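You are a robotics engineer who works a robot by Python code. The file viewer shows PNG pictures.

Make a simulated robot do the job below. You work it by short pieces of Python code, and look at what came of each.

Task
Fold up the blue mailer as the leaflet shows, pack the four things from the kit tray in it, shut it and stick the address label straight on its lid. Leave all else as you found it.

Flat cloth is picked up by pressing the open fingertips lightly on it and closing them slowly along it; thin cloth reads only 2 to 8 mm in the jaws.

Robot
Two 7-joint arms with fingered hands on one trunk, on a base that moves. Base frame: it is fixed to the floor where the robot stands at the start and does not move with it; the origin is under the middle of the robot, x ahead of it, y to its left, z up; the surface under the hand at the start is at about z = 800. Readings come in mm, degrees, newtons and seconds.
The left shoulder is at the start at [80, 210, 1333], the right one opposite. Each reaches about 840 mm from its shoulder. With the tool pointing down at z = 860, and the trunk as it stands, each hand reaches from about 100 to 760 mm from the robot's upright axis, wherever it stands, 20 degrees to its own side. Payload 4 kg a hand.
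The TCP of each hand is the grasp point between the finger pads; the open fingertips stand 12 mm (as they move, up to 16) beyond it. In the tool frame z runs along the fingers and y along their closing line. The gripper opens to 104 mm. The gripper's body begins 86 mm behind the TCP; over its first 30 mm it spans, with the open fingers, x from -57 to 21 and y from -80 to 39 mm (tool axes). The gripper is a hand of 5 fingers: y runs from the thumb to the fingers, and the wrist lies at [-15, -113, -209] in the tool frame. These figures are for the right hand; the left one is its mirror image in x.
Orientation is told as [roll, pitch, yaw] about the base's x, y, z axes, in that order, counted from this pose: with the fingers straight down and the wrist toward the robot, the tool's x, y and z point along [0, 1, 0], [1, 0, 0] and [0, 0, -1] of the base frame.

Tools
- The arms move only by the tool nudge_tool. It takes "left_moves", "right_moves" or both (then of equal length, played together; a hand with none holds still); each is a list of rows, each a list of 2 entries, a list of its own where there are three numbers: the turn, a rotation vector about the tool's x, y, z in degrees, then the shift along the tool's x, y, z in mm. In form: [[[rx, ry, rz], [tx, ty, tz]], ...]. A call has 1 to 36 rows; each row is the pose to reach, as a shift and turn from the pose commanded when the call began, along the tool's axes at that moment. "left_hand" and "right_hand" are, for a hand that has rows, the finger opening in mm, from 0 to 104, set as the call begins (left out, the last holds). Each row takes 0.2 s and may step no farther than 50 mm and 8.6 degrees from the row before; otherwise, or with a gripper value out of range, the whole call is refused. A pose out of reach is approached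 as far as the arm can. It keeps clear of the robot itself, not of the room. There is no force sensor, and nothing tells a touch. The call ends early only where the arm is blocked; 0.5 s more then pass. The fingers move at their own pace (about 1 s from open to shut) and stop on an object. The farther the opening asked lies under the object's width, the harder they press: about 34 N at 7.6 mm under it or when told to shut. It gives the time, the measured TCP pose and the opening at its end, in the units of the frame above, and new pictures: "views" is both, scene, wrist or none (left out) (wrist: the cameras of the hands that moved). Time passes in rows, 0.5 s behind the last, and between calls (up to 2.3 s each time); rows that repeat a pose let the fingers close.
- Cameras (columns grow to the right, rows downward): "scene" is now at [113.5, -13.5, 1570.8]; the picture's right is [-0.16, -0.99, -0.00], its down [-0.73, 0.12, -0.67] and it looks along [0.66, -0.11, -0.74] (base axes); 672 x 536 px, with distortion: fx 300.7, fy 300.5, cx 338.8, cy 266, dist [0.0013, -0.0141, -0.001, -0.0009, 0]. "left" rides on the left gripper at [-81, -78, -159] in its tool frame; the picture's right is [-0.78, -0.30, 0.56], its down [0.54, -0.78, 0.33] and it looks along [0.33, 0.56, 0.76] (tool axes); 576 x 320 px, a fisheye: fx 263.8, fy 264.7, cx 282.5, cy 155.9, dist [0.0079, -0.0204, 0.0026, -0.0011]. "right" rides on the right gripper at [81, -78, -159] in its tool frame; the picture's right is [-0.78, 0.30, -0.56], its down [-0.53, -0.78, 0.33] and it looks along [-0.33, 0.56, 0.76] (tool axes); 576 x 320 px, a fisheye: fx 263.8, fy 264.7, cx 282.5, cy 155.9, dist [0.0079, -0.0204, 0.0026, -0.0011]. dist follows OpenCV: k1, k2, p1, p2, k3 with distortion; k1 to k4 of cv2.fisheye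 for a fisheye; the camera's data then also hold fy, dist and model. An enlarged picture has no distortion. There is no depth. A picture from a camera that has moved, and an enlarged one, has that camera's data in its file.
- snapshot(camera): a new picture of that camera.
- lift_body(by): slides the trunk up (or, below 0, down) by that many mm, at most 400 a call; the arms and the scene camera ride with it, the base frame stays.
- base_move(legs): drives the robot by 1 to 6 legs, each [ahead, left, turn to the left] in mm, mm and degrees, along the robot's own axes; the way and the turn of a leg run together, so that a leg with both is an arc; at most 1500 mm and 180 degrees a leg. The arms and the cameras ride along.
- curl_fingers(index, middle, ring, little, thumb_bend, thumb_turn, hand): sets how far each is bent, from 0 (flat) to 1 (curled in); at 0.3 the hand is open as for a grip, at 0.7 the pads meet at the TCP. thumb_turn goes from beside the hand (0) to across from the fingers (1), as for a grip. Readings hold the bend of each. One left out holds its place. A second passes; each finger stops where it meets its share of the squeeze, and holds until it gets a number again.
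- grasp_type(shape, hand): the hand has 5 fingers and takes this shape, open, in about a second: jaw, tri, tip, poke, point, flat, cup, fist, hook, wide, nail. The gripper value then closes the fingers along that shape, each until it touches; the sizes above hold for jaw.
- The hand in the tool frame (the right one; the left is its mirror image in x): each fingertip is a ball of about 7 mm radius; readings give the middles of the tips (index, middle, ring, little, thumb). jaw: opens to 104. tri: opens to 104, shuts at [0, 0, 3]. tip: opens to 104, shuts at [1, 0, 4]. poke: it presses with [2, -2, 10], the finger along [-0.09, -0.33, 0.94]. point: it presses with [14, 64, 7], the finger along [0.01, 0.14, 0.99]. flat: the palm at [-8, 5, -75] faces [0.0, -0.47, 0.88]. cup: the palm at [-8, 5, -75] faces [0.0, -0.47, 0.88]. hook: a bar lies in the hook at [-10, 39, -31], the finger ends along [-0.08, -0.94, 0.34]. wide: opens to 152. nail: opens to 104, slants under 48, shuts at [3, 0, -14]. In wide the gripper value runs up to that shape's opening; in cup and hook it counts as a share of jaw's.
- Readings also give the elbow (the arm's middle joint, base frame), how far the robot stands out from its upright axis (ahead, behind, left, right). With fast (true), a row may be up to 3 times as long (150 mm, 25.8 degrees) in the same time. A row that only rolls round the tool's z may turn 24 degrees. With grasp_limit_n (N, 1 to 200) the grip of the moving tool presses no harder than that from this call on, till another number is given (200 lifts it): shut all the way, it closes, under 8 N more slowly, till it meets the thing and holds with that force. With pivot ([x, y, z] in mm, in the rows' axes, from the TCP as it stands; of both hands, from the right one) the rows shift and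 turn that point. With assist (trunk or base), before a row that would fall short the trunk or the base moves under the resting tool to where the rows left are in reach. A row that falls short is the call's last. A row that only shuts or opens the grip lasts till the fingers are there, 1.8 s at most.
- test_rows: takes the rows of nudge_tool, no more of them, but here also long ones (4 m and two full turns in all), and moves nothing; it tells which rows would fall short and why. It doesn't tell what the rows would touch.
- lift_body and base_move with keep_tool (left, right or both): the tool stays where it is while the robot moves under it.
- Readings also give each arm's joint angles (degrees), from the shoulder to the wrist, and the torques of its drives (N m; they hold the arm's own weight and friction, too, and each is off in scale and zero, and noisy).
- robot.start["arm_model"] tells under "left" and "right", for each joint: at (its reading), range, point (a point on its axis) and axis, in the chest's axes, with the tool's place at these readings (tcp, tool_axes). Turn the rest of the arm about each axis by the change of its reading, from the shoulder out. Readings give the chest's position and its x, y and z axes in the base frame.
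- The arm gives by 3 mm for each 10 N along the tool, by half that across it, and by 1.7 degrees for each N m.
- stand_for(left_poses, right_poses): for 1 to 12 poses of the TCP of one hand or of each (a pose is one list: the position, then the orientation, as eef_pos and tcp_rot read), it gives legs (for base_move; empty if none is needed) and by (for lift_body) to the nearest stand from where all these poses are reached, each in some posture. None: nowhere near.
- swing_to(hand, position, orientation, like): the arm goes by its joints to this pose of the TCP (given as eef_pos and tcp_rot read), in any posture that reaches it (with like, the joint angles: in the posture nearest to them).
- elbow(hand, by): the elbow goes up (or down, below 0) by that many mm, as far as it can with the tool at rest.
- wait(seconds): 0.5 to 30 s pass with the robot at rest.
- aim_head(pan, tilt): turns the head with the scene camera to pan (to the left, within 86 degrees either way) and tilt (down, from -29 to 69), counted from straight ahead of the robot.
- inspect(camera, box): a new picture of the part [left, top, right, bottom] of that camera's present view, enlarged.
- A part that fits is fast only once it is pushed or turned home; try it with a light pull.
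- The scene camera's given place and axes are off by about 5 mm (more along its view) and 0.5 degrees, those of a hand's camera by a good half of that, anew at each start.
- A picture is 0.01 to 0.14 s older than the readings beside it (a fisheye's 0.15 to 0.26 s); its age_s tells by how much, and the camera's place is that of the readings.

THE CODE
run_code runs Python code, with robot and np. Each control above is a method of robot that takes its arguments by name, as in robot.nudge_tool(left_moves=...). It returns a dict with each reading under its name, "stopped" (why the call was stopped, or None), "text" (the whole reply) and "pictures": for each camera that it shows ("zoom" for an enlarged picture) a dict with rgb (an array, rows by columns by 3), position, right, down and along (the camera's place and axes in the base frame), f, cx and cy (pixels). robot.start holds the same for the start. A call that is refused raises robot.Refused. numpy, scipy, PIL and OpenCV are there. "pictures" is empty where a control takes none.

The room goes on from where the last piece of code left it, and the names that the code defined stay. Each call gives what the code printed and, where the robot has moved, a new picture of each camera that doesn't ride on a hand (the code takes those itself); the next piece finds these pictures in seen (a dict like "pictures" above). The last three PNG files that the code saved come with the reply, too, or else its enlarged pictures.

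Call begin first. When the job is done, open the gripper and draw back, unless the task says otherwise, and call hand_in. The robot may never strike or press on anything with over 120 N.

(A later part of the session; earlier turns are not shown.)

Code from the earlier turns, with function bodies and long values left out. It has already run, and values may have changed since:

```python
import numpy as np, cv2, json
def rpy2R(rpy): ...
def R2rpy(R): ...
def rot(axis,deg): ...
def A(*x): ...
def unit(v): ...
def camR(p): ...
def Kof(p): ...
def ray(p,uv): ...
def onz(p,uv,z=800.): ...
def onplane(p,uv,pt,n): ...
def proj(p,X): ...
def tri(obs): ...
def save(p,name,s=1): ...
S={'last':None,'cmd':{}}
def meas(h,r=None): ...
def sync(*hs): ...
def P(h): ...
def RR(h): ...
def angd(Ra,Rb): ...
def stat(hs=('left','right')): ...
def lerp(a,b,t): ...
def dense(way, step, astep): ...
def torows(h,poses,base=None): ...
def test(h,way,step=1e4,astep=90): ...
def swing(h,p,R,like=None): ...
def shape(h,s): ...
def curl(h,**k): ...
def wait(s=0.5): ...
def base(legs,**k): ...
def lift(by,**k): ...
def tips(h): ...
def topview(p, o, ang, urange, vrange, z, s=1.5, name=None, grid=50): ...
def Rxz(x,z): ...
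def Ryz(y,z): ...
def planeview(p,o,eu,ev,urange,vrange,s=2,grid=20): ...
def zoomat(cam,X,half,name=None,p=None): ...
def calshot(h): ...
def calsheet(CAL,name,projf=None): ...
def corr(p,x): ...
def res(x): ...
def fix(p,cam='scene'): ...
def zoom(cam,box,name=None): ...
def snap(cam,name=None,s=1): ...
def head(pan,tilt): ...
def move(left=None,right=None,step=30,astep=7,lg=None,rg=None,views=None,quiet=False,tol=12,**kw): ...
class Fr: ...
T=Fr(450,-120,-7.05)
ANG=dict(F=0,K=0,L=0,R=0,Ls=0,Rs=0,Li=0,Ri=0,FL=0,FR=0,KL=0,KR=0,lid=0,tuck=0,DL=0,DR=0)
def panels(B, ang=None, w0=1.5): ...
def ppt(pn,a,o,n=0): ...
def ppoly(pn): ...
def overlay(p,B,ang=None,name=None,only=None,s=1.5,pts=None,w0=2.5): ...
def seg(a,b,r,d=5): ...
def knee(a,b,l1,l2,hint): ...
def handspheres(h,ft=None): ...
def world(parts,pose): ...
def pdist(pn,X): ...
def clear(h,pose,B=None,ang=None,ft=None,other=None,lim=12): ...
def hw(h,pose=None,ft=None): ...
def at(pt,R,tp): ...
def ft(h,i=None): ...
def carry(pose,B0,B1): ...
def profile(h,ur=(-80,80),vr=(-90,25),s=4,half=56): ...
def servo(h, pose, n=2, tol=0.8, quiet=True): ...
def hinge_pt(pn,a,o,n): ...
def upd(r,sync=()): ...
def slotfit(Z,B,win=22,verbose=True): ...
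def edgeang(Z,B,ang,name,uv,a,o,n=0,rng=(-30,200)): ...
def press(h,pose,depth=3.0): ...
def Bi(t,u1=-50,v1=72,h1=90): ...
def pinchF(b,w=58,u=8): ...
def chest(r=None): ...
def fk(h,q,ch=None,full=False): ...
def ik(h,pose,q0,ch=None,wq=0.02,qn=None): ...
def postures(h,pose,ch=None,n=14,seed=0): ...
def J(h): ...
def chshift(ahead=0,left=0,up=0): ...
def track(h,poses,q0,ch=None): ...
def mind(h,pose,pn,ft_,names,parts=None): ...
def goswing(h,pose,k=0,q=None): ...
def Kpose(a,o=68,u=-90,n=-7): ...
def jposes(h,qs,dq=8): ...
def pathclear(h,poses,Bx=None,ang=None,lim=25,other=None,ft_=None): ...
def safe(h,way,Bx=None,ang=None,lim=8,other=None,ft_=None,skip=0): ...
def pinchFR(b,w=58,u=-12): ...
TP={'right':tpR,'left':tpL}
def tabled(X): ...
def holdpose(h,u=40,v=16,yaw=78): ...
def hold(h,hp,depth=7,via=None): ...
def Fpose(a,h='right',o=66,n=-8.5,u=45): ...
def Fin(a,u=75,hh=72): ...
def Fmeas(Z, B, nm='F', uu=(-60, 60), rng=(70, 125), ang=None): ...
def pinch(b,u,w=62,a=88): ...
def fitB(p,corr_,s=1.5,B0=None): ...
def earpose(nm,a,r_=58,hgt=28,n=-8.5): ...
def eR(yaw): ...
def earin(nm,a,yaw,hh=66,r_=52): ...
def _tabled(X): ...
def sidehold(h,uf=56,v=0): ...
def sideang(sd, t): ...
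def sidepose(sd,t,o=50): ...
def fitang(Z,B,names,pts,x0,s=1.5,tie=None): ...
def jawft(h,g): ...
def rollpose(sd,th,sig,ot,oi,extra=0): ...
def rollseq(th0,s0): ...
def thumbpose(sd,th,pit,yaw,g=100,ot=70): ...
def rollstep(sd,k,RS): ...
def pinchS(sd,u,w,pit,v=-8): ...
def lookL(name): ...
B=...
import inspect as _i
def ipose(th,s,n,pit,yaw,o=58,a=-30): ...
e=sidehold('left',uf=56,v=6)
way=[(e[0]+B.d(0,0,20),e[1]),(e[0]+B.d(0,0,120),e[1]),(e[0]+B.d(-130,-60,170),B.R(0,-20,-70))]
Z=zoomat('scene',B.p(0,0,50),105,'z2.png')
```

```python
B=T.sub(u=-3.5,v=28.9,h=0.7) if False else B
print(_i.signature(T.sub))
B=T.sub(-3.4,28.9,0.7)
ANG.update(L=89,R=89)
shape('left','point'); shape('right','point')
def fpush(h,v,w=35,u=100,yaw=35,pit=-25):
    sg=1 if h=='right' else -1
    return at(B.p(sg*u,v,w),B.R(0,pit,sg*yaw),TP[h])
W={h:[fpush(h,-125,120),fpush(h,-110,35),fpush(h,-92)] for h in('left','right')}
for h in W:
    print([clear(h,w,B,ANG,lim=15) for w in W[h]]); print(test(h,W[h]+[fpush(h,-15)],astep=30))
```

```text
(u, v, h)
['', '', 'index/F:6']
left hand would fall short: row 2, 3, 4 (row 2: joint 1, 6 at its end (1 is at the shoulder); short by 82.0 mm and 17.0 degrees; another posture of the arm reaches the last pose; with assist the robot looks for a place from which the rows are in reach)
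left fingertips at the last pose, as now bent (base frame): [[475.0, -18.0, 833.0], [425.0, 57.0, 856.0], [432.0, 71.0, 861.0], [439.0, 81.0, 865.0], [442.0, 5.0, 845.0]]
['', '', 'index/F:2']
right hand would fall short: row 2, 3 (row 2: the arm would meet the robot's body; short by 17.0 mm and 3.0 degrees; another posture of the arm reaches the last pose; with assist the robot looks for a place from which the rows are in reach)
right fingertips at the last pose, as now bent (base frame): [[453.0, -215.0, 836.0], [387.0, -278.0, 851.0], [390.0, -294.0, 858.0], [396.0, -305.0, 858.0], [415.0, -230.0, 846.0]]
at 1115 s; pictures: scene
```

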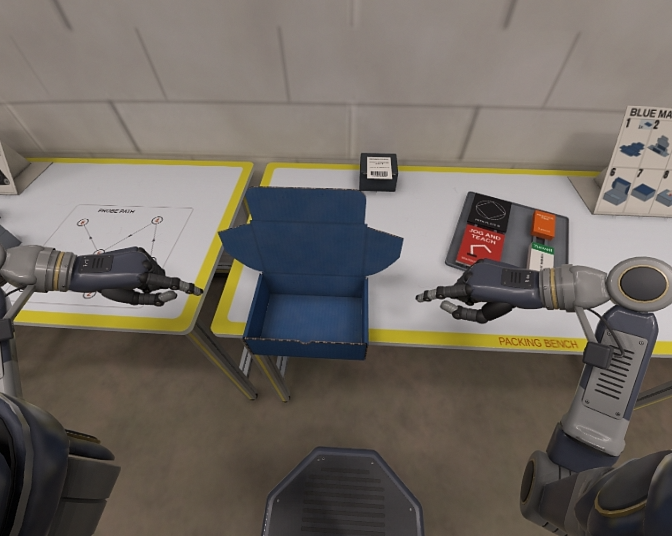

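```python
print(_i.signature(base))
base([[-130,0,0]])
for h in ('left','right'):
    r=robot.elbow(hand=h,by=-200)
wait(0.5); stat()
for h in W:
    print(test(h,W[h]+[fpush(h,-15)],astep=30))
```

```text
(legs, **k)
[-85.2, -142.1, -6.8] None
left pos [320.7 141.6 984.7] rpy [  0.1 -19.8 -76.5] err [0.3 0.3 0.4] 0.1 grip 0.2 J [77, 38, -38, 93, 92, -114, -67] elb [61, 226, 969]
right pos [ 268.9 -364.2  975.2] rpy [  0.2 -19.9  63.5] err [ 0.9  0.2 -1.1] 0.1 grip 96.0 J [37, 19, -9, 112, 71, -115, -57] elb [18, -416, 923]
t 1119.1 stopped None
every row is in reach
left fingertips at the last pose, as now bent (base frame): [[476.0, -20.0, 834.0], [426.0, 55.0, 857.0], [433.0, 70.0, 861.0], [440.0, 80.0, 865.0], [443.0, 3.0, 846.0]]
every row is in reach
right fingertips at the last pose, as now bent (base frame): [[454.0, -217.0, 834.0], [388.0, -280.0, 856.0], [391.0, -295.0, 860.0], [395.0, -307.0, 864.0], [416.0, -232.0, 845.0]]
at 1119 s; pictures: scene
```

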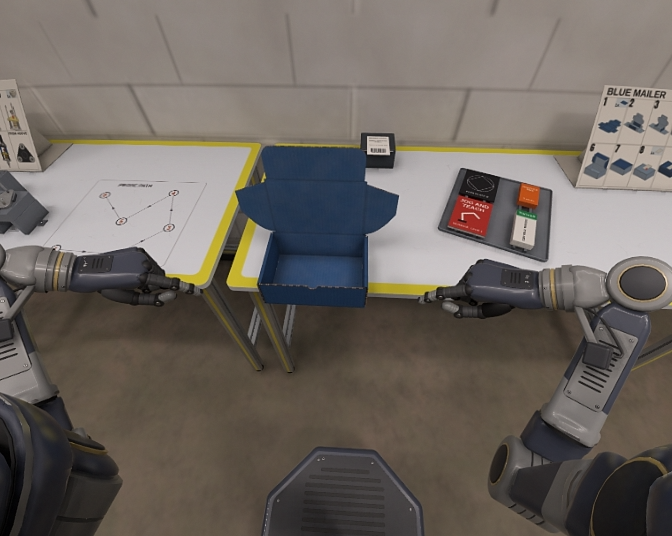

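```python
Z=zoomat('scene',B.p(0,0,50),90,'z2.png');overlay(Z,B,ANG,'z2.png')
for h in W: safe(h,W[h][:2],B,ANG,lim=8)
move(left=W['left'][:2],right=W['right'][:2],step=25,quiet=True)
for h in W: servo(h,W[h][1])
print(B.inv(tips('left'))[0],B.inv(tips('right'))[0])
move(left=[fpush('left',-92),fpush('left',-15)],right=[fpush('right',-92),fpush('right',-15)],step=7,quiet=True)
print(B.inv(tips('left'))[0],B.inv(tips('right'))[0])
move(left=[fpush('left',-40),fpush('left',-80,130,200,50)],right=[fpush('right',-40),fpush('right',-80,130,200,50)],step=20,quiet=True)
B1=T.sub(-3.4,28.9+75,0.7)
Z=zoomat('scene',B1.p(0,0,50),85,'z1.png');overlay(Z,B1,ANG,'z1.png')
```

```text
[ -99.2 -111.2   35.1] [ 100.3 -110.3   34.6]
[-100.   -16.4   35. ] [ 98.9 -16.   36.7]
at 1131 s; pictures: scene, z2.png, z1.png
```

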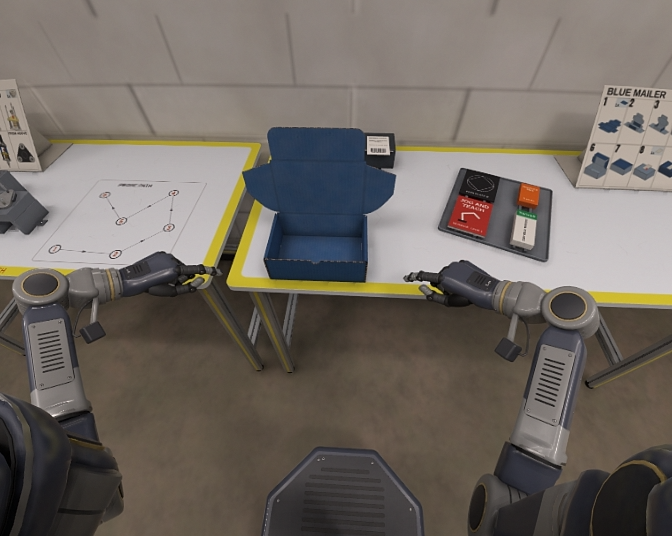

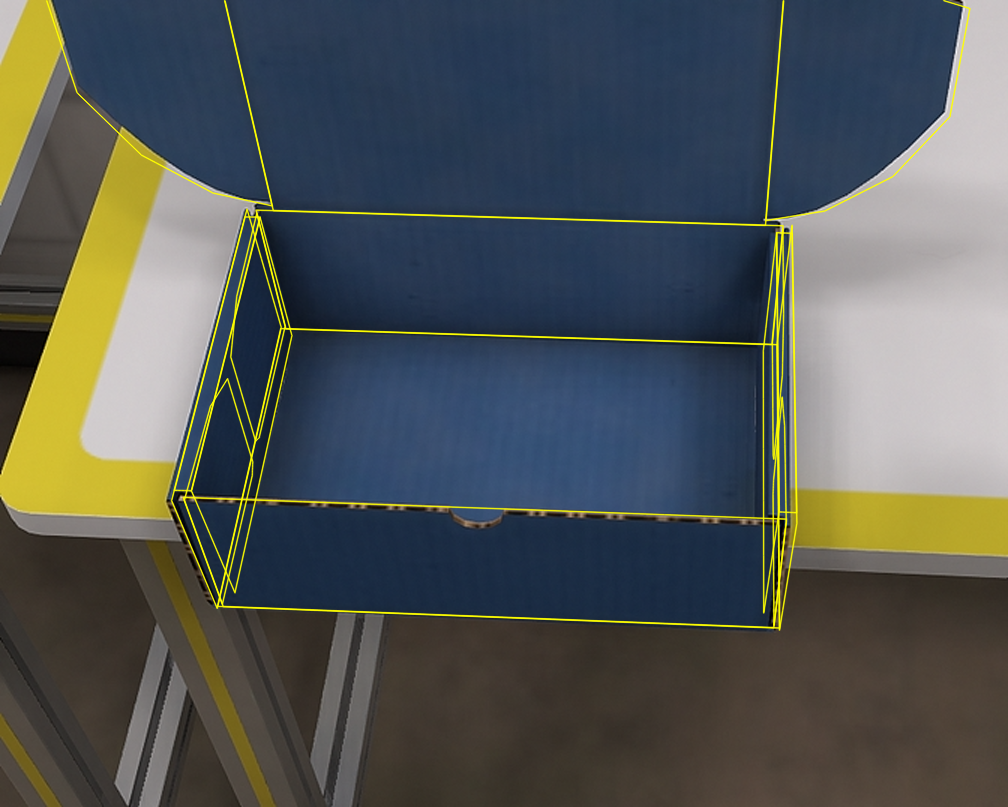

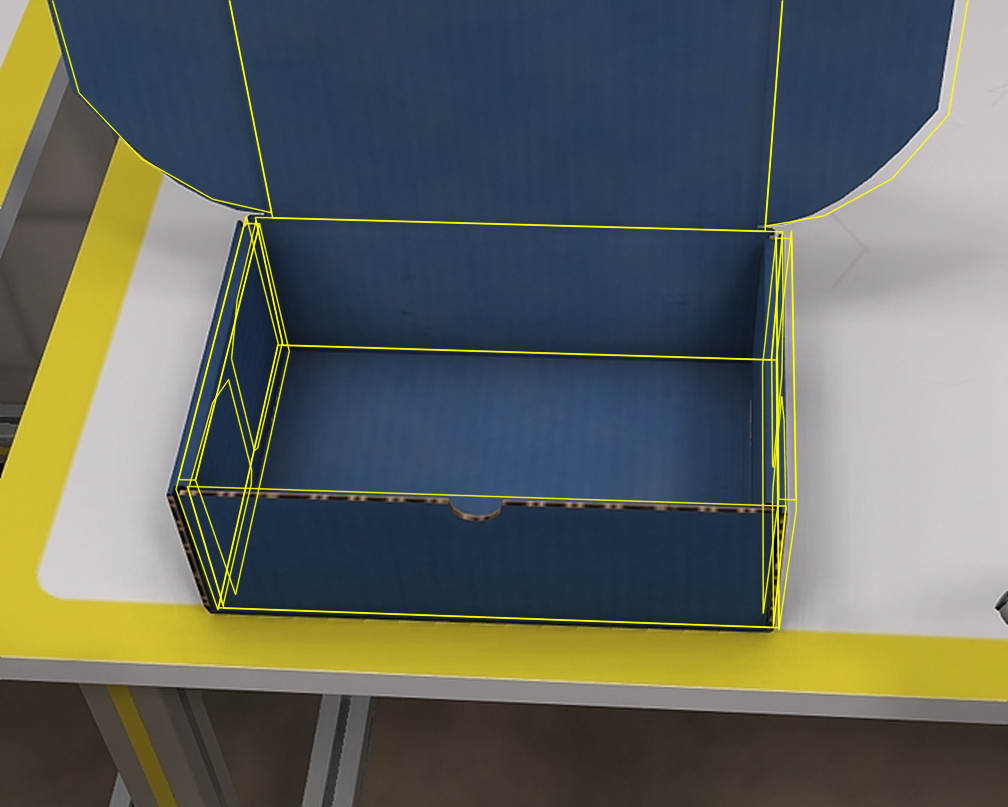

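```python
B=T.sub(-6.3,102.3,0.8)
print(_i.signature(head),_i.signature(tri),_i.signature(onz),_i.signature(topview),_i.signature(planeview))
TC=T.p(540,330,20)
V=[]
head(-25,48)
V.append(zoomat('scene',TC,75,'v0.png'))
base([[0,-560,0]])
head(0,48)
V.append(zoomat('scene',TC,85,'v1.png'))
stat()
```

```text
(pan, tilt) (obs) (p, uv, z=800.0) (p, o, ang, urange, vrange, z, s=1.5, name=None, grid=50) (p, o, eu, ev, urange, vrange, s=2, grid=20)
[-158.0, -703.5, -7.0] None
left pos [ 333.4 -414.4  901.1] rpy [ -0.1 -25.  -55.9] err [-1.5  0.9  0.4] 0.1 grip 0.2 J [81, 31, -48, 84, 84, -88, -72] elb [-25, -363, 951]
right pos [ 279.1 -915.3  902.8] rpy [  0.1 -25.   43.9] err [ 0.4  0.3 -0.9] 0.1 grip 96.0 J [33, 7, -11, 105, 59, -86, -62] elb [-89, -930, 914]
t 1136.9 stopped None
at 1137 s; pictures: scene, v0.png, v1.png
```

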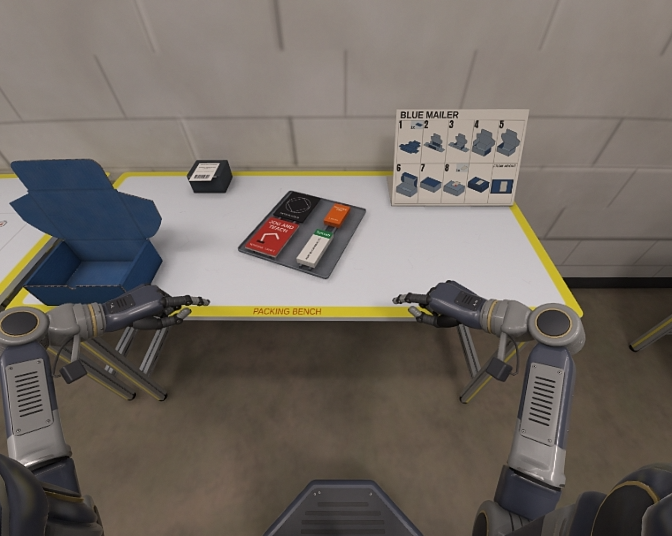

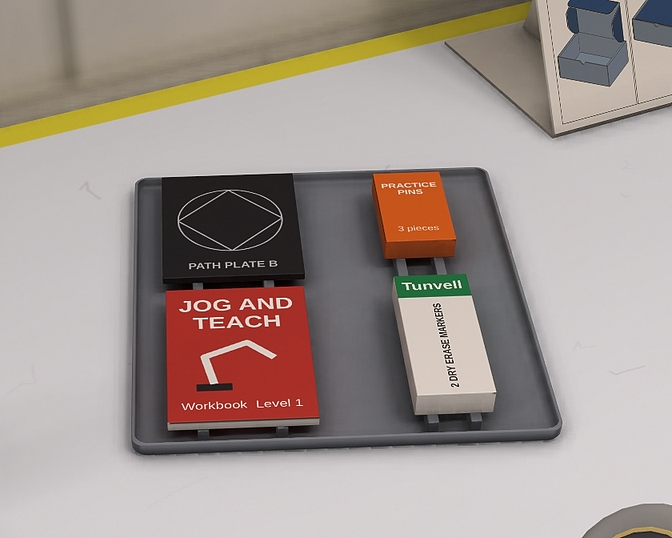

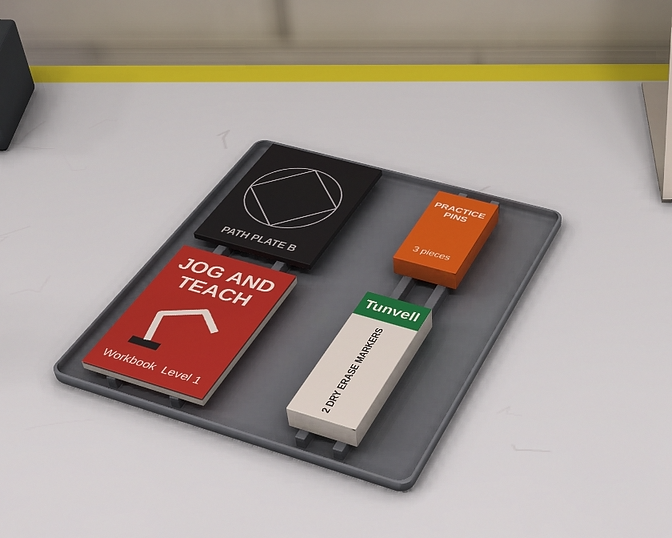

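```python
a=zoom('scene',[390,158,460,208]); save(a,'a.png')
b=zoom('scene',[452,158,522,208]); save(b,'b.png')
c=zoom('scene',[392,105,532,165]); save(c,'c.png')
```

```text
at 1137 s; pictures: a.png, b.png, c.png
```

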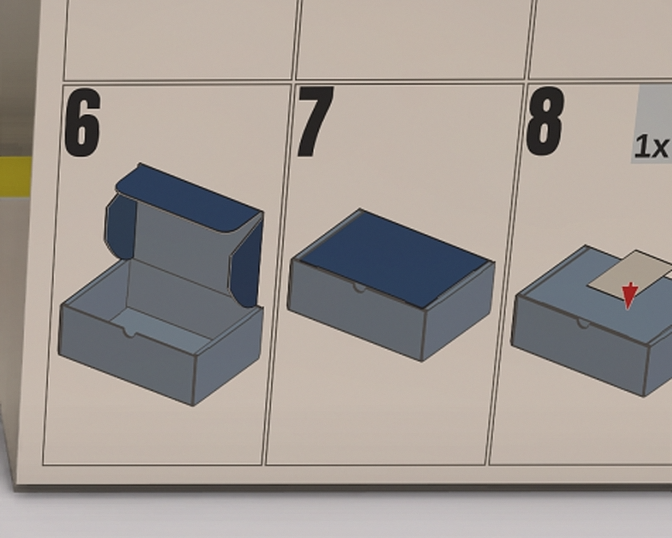

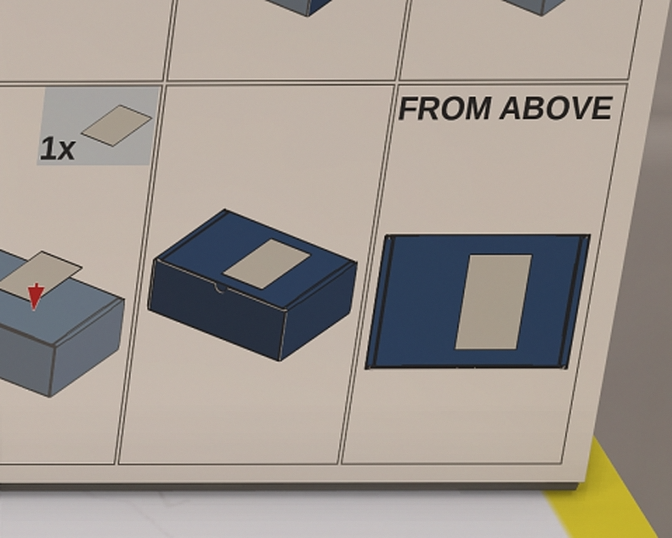

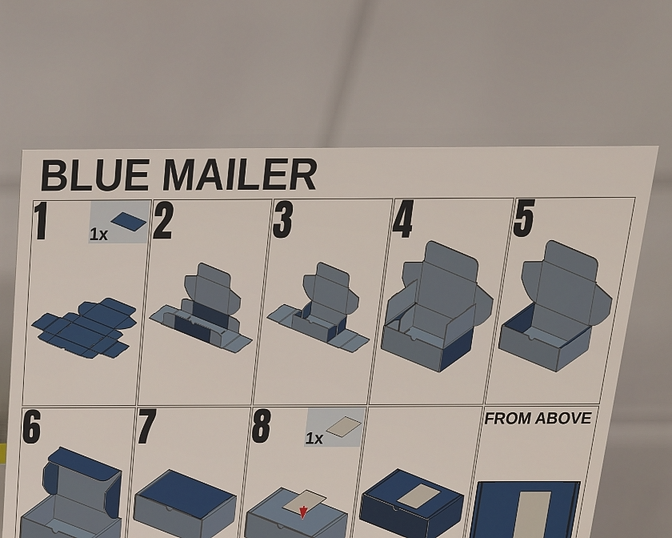

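```python
import cv2
H=cv2.getPerspectiveTransform(np.float32([[385,235],[590,234.5],[568,368],[365,369]]),np.float32([[-127,81.5],[127,81.5],[127,-81.5],[-127,-81.5]]))
print(cv2.perspectiveTransform(np.float32([[[470,254],[531.5,254],[517,349.5],[455,349.5]]]),H))
move(left=[(P('left')+T.d(-40,-60,110),meas('left')[1])],right=[(P('right')+T.d(60,-60,110),meas('right')[1])],step=30,quiet=True)
base([[170,0,0]])
head(0,52)
V.append(zoomat('scene',TC,100,'v2.png'))
stat()
```

```text
[[[-18.2  58.3]
  [ 58.2  58.1]
  [ 59.2 -58.4]
  [-18.3 -58.1]]]
[12.5, -722.7, -6.5] None
left pos [ 450.1 -388.6 1010.4] rpy [ -0.1 -25.  -55.9] err [ 0.1 -0.1 -0.1] 0.0 grip 0.2 J [87, 41, -41, 93, 95, -101, -59] elb [138, -336, 980]
right pos [ 381.8 -987.9 1012.9] rpy [  0.  -24.9  43.9] err [ 0.1 -0.1 -0.1] 0.0 grip 96.0 J [42, 18, -2, 118, 71, -110, -47] elb [122, -996, 925]
t 1141.6 stopped None
at 1142 s; pictures: scene, v2.png
```

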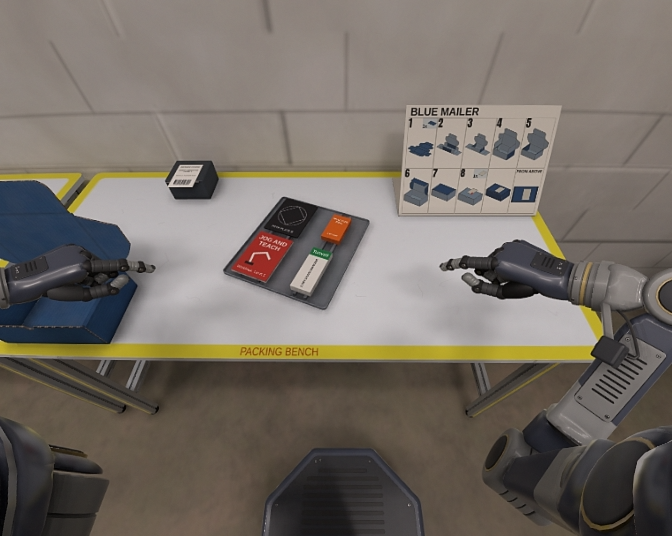

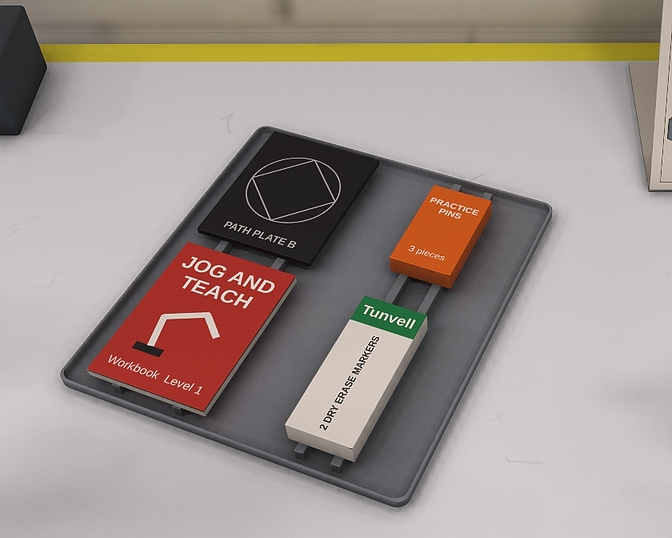

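```python
C={'plate':[[(163,279),(305,274),(292,173),(162,177)],[(194,234),(310,265),(382,169),(273,142)],[(197,228),(310,261),(379,159),(271,130)]],
'book':[[(167,423),(319,417),(308,286),(166,291)],[(83,363),(204,400),(297,277),(184,245)],[(87,370),(205,411),(297,276),(186,241)]],
'pins':[[(385,243),(456,239),(440,171),(372,174)],[(393,258),(457,275),(499,205),(438,191)],[(390,258),(452,276),(491,200),(433,184)]],
'marker':[[(416,395),(496,392),(471,273),(395,276)],[(287,408),(357,430),(432,308),(367,290)],[(285,424),(353,447),(427,315),(363,295)]]}
from scipy.optimize import least_squares
SG=[(-1,-1),(1,-1),(1,1),(-1,1)]
def rect(x):
    F=T.sub(x[0],x[1],x[2]); return np.array([F.p(a*x[3]/2,b*x[4]/2,x[5]) for a,b in SG])
IT={}
for k,c in C.items():
    f=lambda x: np.concatenate([(proj(v,rect(x))-np.array(cc)).ravel() for v,cc in zip(V,c)])
    so=least_squares(f,[540,330,-21,100,100,20]); IT[k]=so.x; print(k,so.x.round(1),'rms',np.sqrt(np.mean(so.fun**2)).round(2))
for i,k in enumerate(('book','marker','pins')):
    x=IT[k]; zoomat('scene',T.p(x[0],x[1]-20,x[5]),38,f'i{i}.png')
```

```text
plate [491.7 422.9 -21.5 109.9 140.6  20.8] rms 0.78
book [431.8 271.9 -21.9 106.  148.   21.8] rms 1.21
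pins [628.5 368.4 -21.3  55.8  95.9  31. ] rms 0.85
marker [568.1 216.5 -22.1  55.7 134.5  34.4] rms 1.16
at 1142 s; pictures: i0.png, i1.png, i2.png
```

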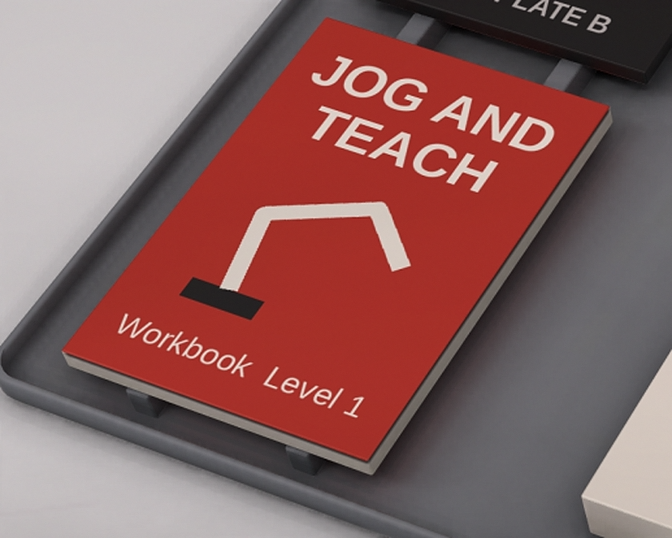

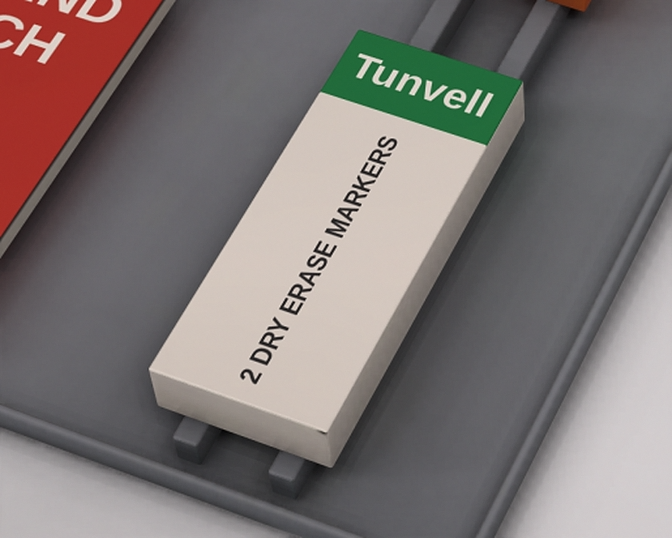

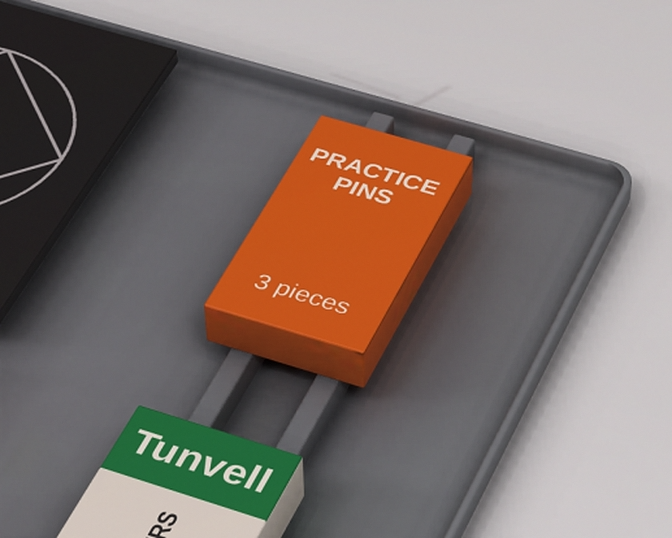

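```python
def zfit(Z,X,uv):
    so=least_squares(lambda x:(proj(Z,X+A([0,0,x[0]]))[0]-uv),[0.]); return so.x[0].round(1),so.fun.round(1)
Zb=zoomat('scene',T.p(IT['book'][0],IT['book'][1]-20,IT['book'][5]),38); Zm=zoomat('scene',T.p(IT['marker'][0],IT['marker'][1]-20,IT['marker'][5]),38); Zp=zoomat('scene',T.p(IT['pins'][0],IT['pins'][1]-20,IT['pins'][5]),38)
for nm,Zx,tops,bots in (('book',Zb,[(62,352),(371,461)],[(67,364),(371,476)]),('marker',Zm,[(149,369),(331,430)],[(156,406),(331,468)]),('pins',Zp,[(205,305),(363,352)],[(207,341),(363,388)])):
    print(nm,proj(Zx,rect(IT[nm])).round(0).tolist(),[ (zfit(Zx,X,t),zfit(Zx,X,b)) for X,t,b in zip(rect(IT[nm]),tops,bots)])
x=IT['plate']; Zq=zoomat('scene',T.p(x[0],x[1]-20,x[5]),38,'i0.png'); print(proj(Zq,rect(x)).round(0))
zoomat('scene',rect(IT['book'])[0],20,'i1.png')
shape('right','wide')
for g in (152,130,118,110,104):
    move(right=[None,None,None],rg=g,quiet=True); r=wait(0.5); print(g,r['right_grip_width'],r['right_fingertips'],r['right_bend'])
```

```text
book [[61.0, 350.0], [371.0, 461.0], [613.0, 107.0], [326.0, 17.0]] [((np.float64(-1.1), array([ 0., -0.])), (np.float64(-6.9), array([ 0.7, -0.3]))), ((np.float64(0.1), array([-0.3,  0.1])), (np.float64(-6.6), array([ 4.4, -1.5])))]
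marker [[147.0, 366.0], [328.0, 431.0], [526.0, 81.0], [358.0, 28.0]] [((np.float64(-1.8), array([-1.1,  0.3])), (np.float64(-20.2), array([ 0.8, -0.2]))), ((np.float64(0.1), array([-3. ,  0.5])), (np.float64(-18.9), array([ 2.7, -0.4])))]
pins [[203.0, 305.0], [366.0, 353.0], [474.0, 155.0], [319.0, 113.0]] [((np.float64(-0.1), array([-1.7,  0.1])), (np.float64(-16.8), array([-0.9,  0.1]))), ((np.float64(0.3), array([ 3.1, -0. ])), (np.float64(-16.5), array([ 3.4, -0. ])))]
[[103. 325.]
 [399. 415.]
 [581. 143.]
 [305.  68.]]
152 151.6 [[6.5, 81.5, -14.1], [-11.3, 83.1, -13.0], [-27.7, 83.6, -17.4], [-44.9, 75.0, -35.1], [-0.3, -82.7, -14.9]] [0.14, 0.16, 0.13, 0.02, 0.0, 1.0]
130 130.2 [[5.9, 70.6, -4.8], [-9.8, 72.4, -4.0], [-27.7, 73.4, -7.8], [-43.4, 68.1, -27.3], [-0.1, -73.2, -6.2]] [0.23, 0.23, 0.21, 0.14, 0.0, 1.0]
118 119.8 [[6.4, 64.4, -1.7], [-10.8, 65.4, 0.1], [-28.7, 67.3, -3.5], [-42.9, 62.8, -23.4], [-0.1, -65.6, -2.4]] [0.28, 0.26, 0.25, 0.22, 0.07, 0.98]
110 109.0 [[6.8, 62.1, 1.3], [-10.9, 62.6, 1.9], [-27.5, 63.0, -0.9], [-41.1, 58.8, -19.8], [0.2, -63.2, 0.2]] [0.29, 0.29, 0.28, 0.29, 0.36, 0.97]
104 104.5 [[6.5, 58.9, 2.9], [-11.0, 59.4, 3.9], [-27.1, 59.6, -0.1], [-42.0, 54.0, -16.6], [0.6, -60.2, 2.1]] [0.3, 0.3, 0.3, 0.33, 0.3, 0.97]
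at 1152 s; pictures: scene, i0.png, i1.png
```

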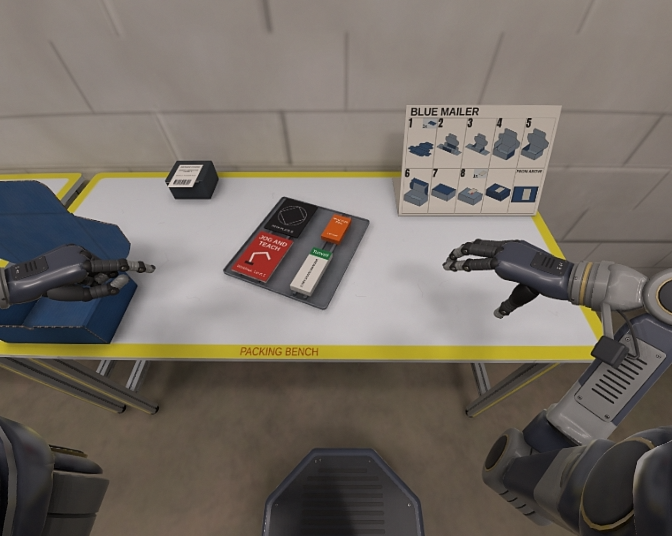

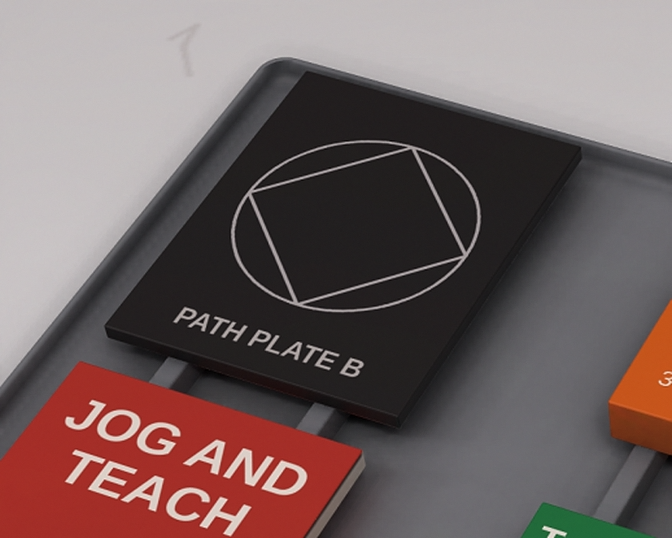

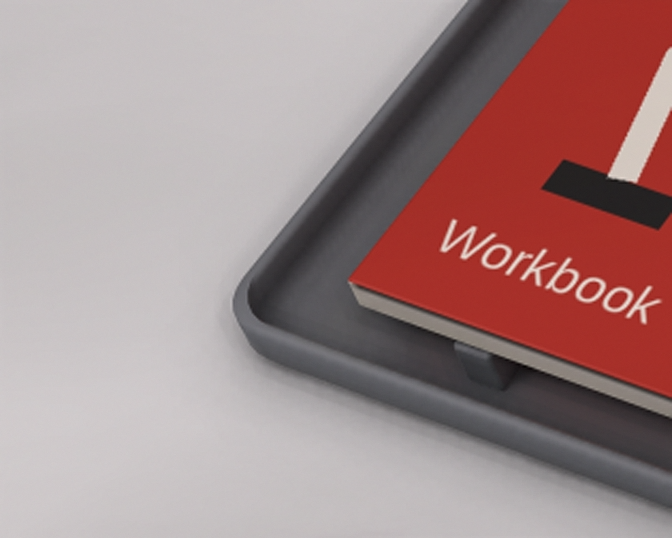

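```python
f=lambda x: np.concatenate([(proj(v,A(x))[0]-A(cc)) for v,cc in zip(V,[(88,183),(231,131),(233,114)])])
so=least_squares(f,T.p(450,550,0)); print(T.inv(so.x),so.fun.round(1))
f=lambda x: np.concatenate([(proj(v,A(x))[0]-A(cc)) for v,cc in zip(V,[(136,180),(259,141),(260,127)])])
so=least_squares(f,T.p(450,550,0)); print('rim',T.inv(so.x),so.fun.round(1))
print(r.keys()); print({k:r[k] for k in r if 'base' in k or 'chest' in k or 'out' in k or 'stand' in k})
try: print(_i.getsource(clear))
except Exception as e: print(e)
import glob; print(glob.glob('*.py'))
```

```text
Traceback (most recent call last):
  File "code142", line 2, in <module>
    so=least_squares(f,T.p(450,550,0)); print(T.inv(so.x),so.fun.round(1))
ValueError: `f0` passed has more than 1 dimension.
at 1152 s; pictures: none, as the robot has not moved
```

```python
def tri3(Vs,uvs,x0=None):
    f=lambda x: np.concatenate([proj(v,np.array([x]))[0]-np.array(cc,float) for v,cc in zip(Vs,uvs)])
    so=least_squares(f,T.p(450,400,0) if x0 is None else x0); return so.x,so.fun
print(A)
for uvs in ([(88,183),(231,131),(233,114)],[(136,180),(259,141),(260,127)]):
    X,e=tri3(V,uvs); print(T.inv(X),e.round(1))
print(r.keys()); print({k:r[k] for k in r if 'base' in k or 'chest' in k or 'out' in k or 'stand' in k})
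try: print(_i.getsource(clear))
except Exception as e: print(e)
import glob; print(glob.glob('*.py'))
```

```text
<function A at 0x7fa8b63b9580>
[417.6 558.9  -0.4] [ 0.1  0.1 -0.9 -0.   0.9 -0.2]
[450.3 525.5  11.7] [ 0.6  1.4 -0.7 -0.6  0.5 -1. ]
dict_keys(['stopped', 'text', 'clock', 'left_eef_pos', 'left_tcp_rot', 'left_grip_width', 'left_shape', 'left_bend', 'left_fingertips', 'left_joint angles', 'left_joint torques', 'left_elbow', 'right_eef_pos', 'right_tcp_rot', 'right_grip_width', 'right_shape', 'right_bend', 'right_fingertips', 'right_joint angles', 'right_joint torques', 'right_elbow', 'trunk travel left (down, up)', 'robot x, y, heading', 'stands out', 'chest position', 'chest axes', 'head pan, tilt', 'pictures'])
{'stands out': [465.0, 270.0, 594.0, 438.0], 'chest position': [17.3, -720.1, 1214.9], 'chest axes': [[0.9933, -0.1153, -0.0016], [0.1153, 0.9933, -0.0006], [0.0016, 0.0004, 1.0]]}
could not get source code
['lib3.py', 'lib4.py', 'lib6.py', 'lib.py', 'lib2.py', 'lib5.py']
at 1152 s; pictures: none, as the robot has not moved
```

```python
def RB():
    x,y,h=S['last']['robot x, y, heading']; return Fr(x,y,h)
def rT(): x,y,h=S['last']['robot x, y, heading']; return T.inv(A(x,y,800))[:2].round(0), round(h-T.h,1)
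def goto(u,v,h=0,**k):
    tgt=T.p(u,v,0); q=RB().inv(tgt); dh=T.h+h-RB().h
    if abs(dh)<1.5: dh=0
    base([[float(q[1]),float(-q[0]),float(dh)]],**k); print(rT())
print(RB().inv(P('left')),rT())
pk=(RB().p(-300,300,200),RB().R(0,-15,-35))
print(test('left',[pk],astep=30))
```

```text
[-381.6  396.9  210.5] (array([ 652., -360.]), 0.5)
every row is in reach
left fingertips at the last pose, as now bent (base frame): [[380.0, -510.0, 1018.0], [335.0, -438.0, 1055.0], [342.0, -424.0, 1060.0], [350.0, -414.0, 1064.0], [350.0, -488.0, 1036.0]]
at 1152 s; pictures: scene
```

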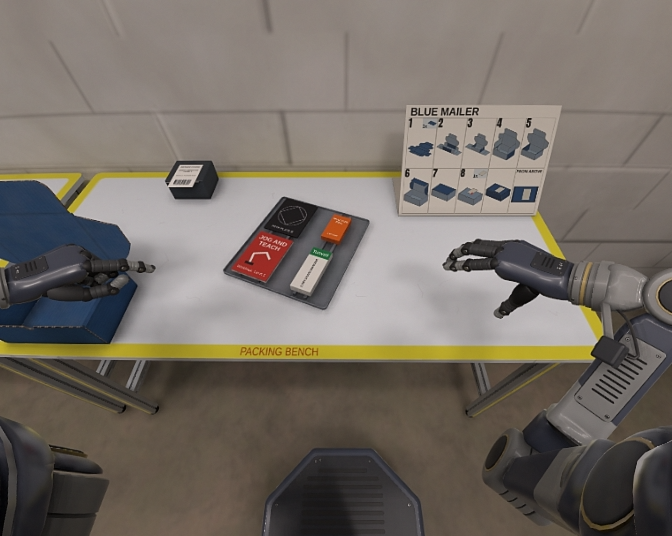

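```python
move(left=[pk],step=30,quiet=True)
goto(340,-330)
head(-10,52)
IF={k:T.sub(x[0],x[1],-21.7) for k,x in IT.items()}
def flatpick(k,w,du=0,dv=0): return at(IF[k].p(du,dv,w),IF[k].R(0,0,90),A(-3,0,2.5))
e=flatpick('book',17.5); hov=flatpick('book',70)
print(test('right',[flatpick('book',150),hov,e],astep=30))
move(right=[flatpick('book',150),hov],step=25,rg=118,quiet=True); servo('right',hov)
stat(); print(IF['book'].inv(tips('right')))
Z=zoomat('scene',IF['book'].p(0,0,30),70,'z1.png')
def ovitem(Z,ks,name,extra=None):
    im=cv2.resize(np.asarray(Z['rgb']),None,fx=1.5,fy=1.5,interpolation=cv2.INTER_CUBIC)
    for X in [rect(IT[k]) for k in ks]:
        cv2.polylines(im,[(((proj(Z,X)+.5)*1.5-.5)*16).astype(np.int32)],True,(255,255,0),1,cv2.LINE_AA,4)
    if extra is not None:
        for uv in proj(Z,extra): cv2.circle(im,tuple(((uv+.5)*1.5).astype(int)),3,(0,255,0),-1)
    save(im,name)
ovitem(Z,IT,'z1.png',tips('right'))
```

```text
[83.8, -418.5, -6.7] None
(array([ 341., -327.]), 0.3)
every row is in reach
right fingertips at the last pose, as now bent (base frame): [[689.0, -525.0, 818.0], [704.0, -534.0, 817.0], [718.0, -540.0, 822.0], [728.0, -553.0, 839.0], [637.0, -633.0, 820.0]]
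left pos [ 412.3 -155.8 1002.9] rpy [ -0.1 -15.  -41.5] err [-0.9  3.5 -0.2] 0.2 grip 0.2 J [101, 18, -39, 131, 79, -116, -42] elb [174, -145, 925]
right pos [ 663.6 -580.9  872.9] rpy [ 0.3 -0.1 61.4] err [0. 0. 0.] 0.0 grip 118.5 J [11, 47, -23, 60, 48, -83, -57] elb [332, -704, 996]
t 1161.6 stopped None
[[-65.   -9.9  73.9]
 [-65.3   7.3  73.5]
 [-66.5  23.8  76.5]
 [-62.5  40.2  95.3]
 [ 66.7  -2.3  75.1]]
at 1162 s; pictures: scene, z1.png
```

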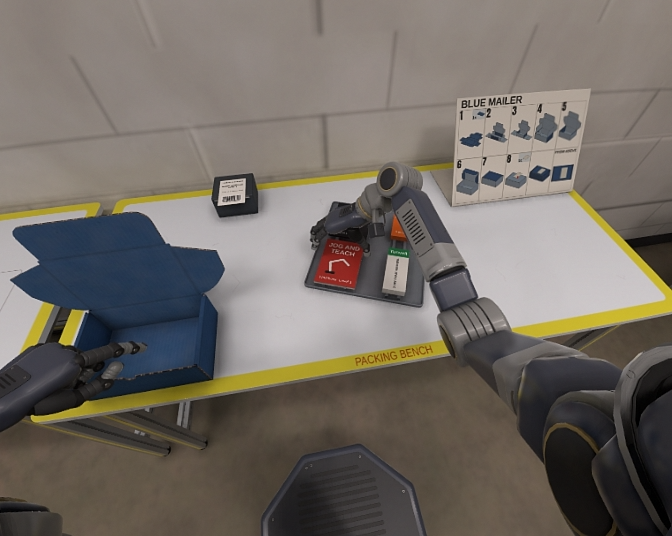

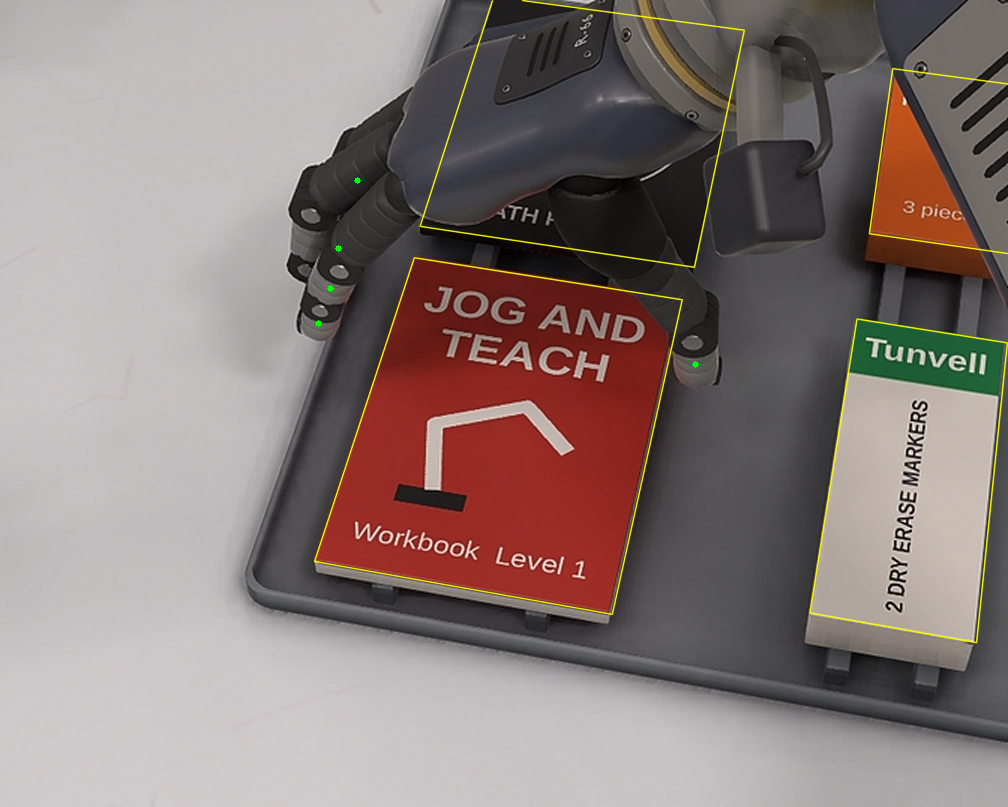

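```python
move(right=[flatpick('book',35)],step=12,rg=114,quiet=True); servo('right',flatpick('book',35))
move(right=[e],step=6,quiet=True); servo('right',e,n=1)
print(IF['book'].inv(tips('right')))
move(right=[None]*4,rg=92,grasp_limit_n=18,quiet=True); r=wait(0.5)
print(r['right_grip_width'],IF['book'].inv(tips('right')))
Z=zoomat('scene',IF['book'].p(0,0,30),70); ovitem(Z,['book'],'z1.png',tips('right'))
R_=snap('right'); save(R_,'r.png')
```

```text
[[-60.6  -7.7  20.4]
 [-61.4   8.6  19.9]
 [-62.1  24.7  23.8]
 [-57.4  41.1  41.8]
 [ 65.9  -1.7  21.4]]
99.2 [[-56.   -7.8  18.6]
 [-56.   10.   17.9]
 [-55.1  26.6  21.5]
 [-51.3  41.5  38.4]
 [ 59.7  -0.9  20.8]]
at 1167 s; pictures: scene, z1.png, r.png
```

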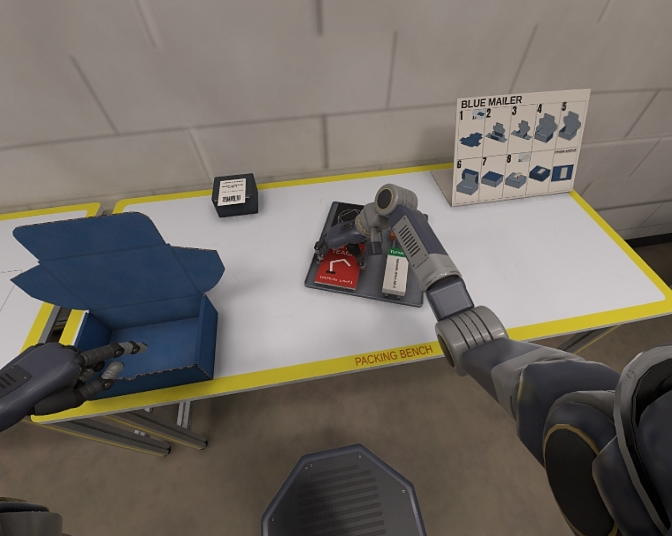

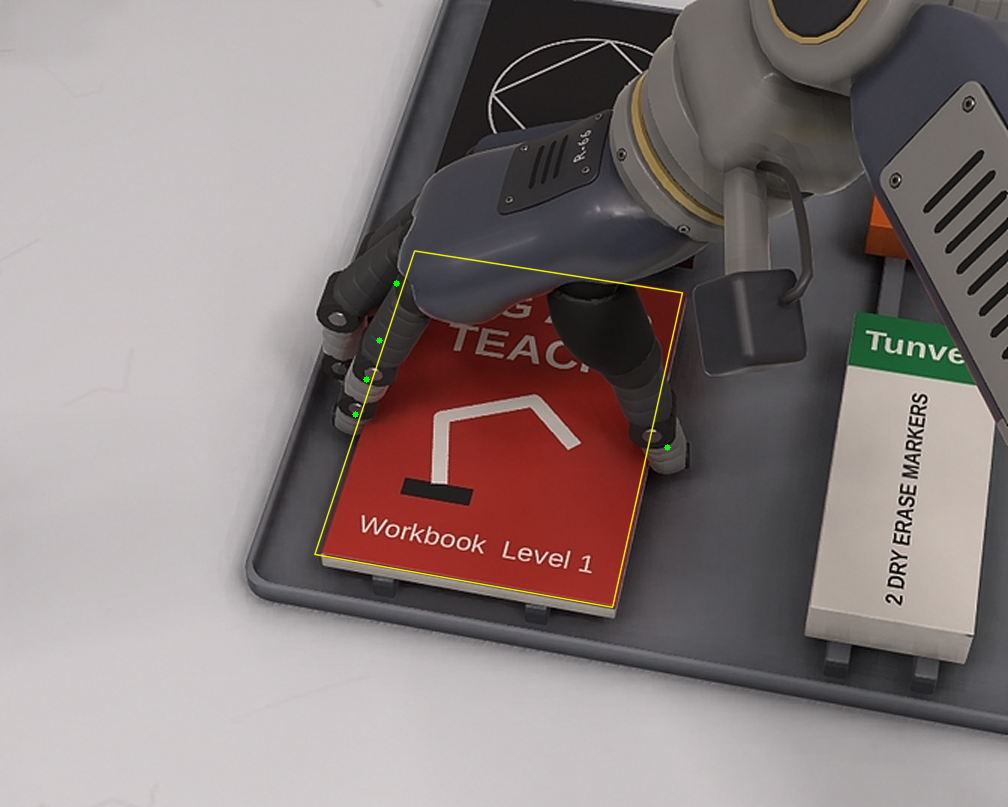

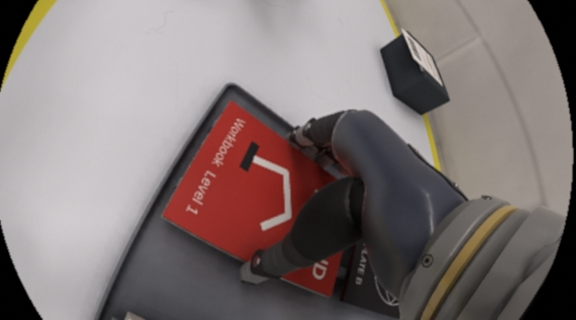

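```python
move(right=[flatpick('book',25),flatpick('book',42)],step=5,quiet=True); r=wait(0.7)
print(r['right_grip_width'],IF['book'].inv(tips('right')))
Z=zoomat('scene',IF['book'].p(0,0,30),70)
IT['tmp']=IT['book']+A([2,-0.7,0,0,0,24.5]) if False else IT['book']+np.array([2,-0.7,0,0,0,24.5])
ovitem(Z,['tmp'],'z1.png',tips('right'))
R_=snap('right'); save(R_,'r.png')
```

```text
103.4 [[-59.2 -10.1  42.2]
 [-59.2   7.7  41.5]
 [-58.7  22.8  45.7]
 [-54.3  39.1  62.1]
 [ 56.5  -3.6  44. ]]
at 1169 s; pictures: scene, z1.png, r.png
```

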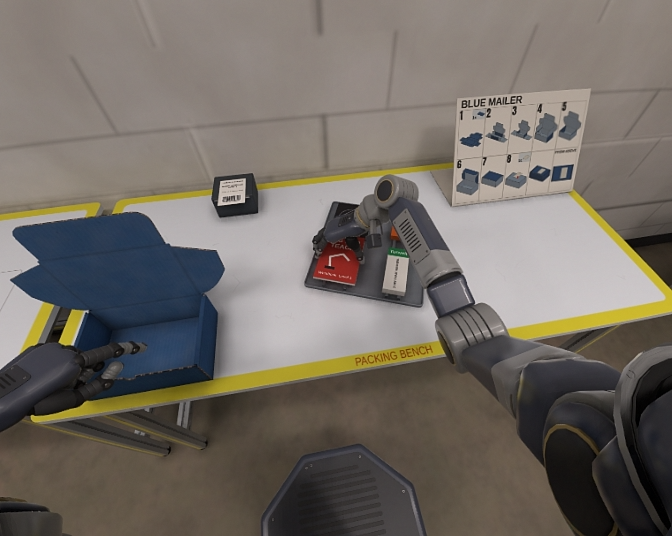

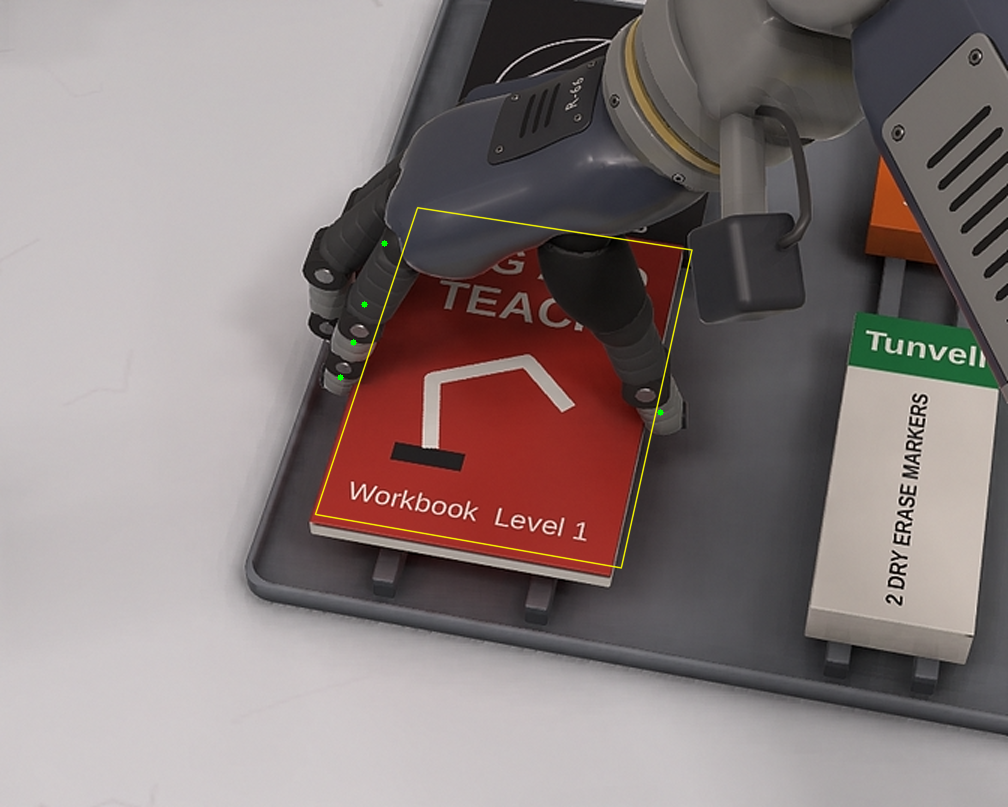

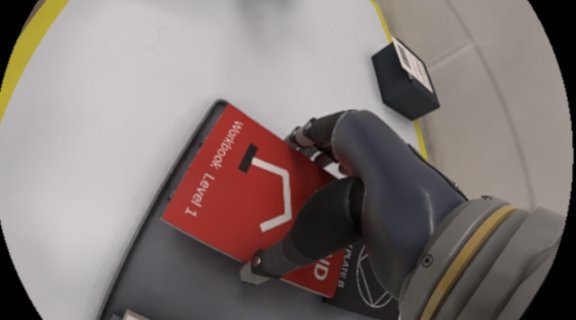

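```python
GP=A(-2,0,2.5)
cp=at(RB().p(110,370,165),RB().R(0,0,0),GP)
way=[flatpick('book',130),cp]
print(test('right',way,astep=30))
move(right=way,step=18,astep=4,quiet=True)
goto(-70,-340)
head(-5,52)
r=wait(0.5); print(r['right_grip_width']); stat()
Z=zoomat('scene',B.p(0,0,50),115,'z1.png');overlay(Z,B,ANG,'z1.png')
R_=snap('right'); save(R_,'r.png')
```

```text
every row is in reach
right fingertips at the last pose, as now bent (base frame): [[497.0, -569.0, 965.0], [495.0, -586.0, 964.0], [492.0, -602.0, 968.0], [487.0, -617.0, 985.0], [381.0, -561.0, 966.0]]
[124.5, 4.9, -7.1] None
(array([ -84., -338.]), -0.0)
104.1
left pos [ 454.1  260.7 1001.4] rpy [ -0.1 -15.  -41.9] err [ 0.2 -1.2  0.4] 0.1 grip 0.2 J [101, 18, -39, 131, 79, -116, -41] elb [212, 276, 925]
right pos [ 477.4 -150.1  968.6] rpy [ 0.   0.5 -6.9] err [ 0.5 -0.9 -0.7] 0.0 grip 104.1 J [5, 15, -33, 134, -10, -114, 23] elb [233, -238, 922]
t 1179.0 stopped None
at 1179 s; pictures: scene, z1.png, r.png
```

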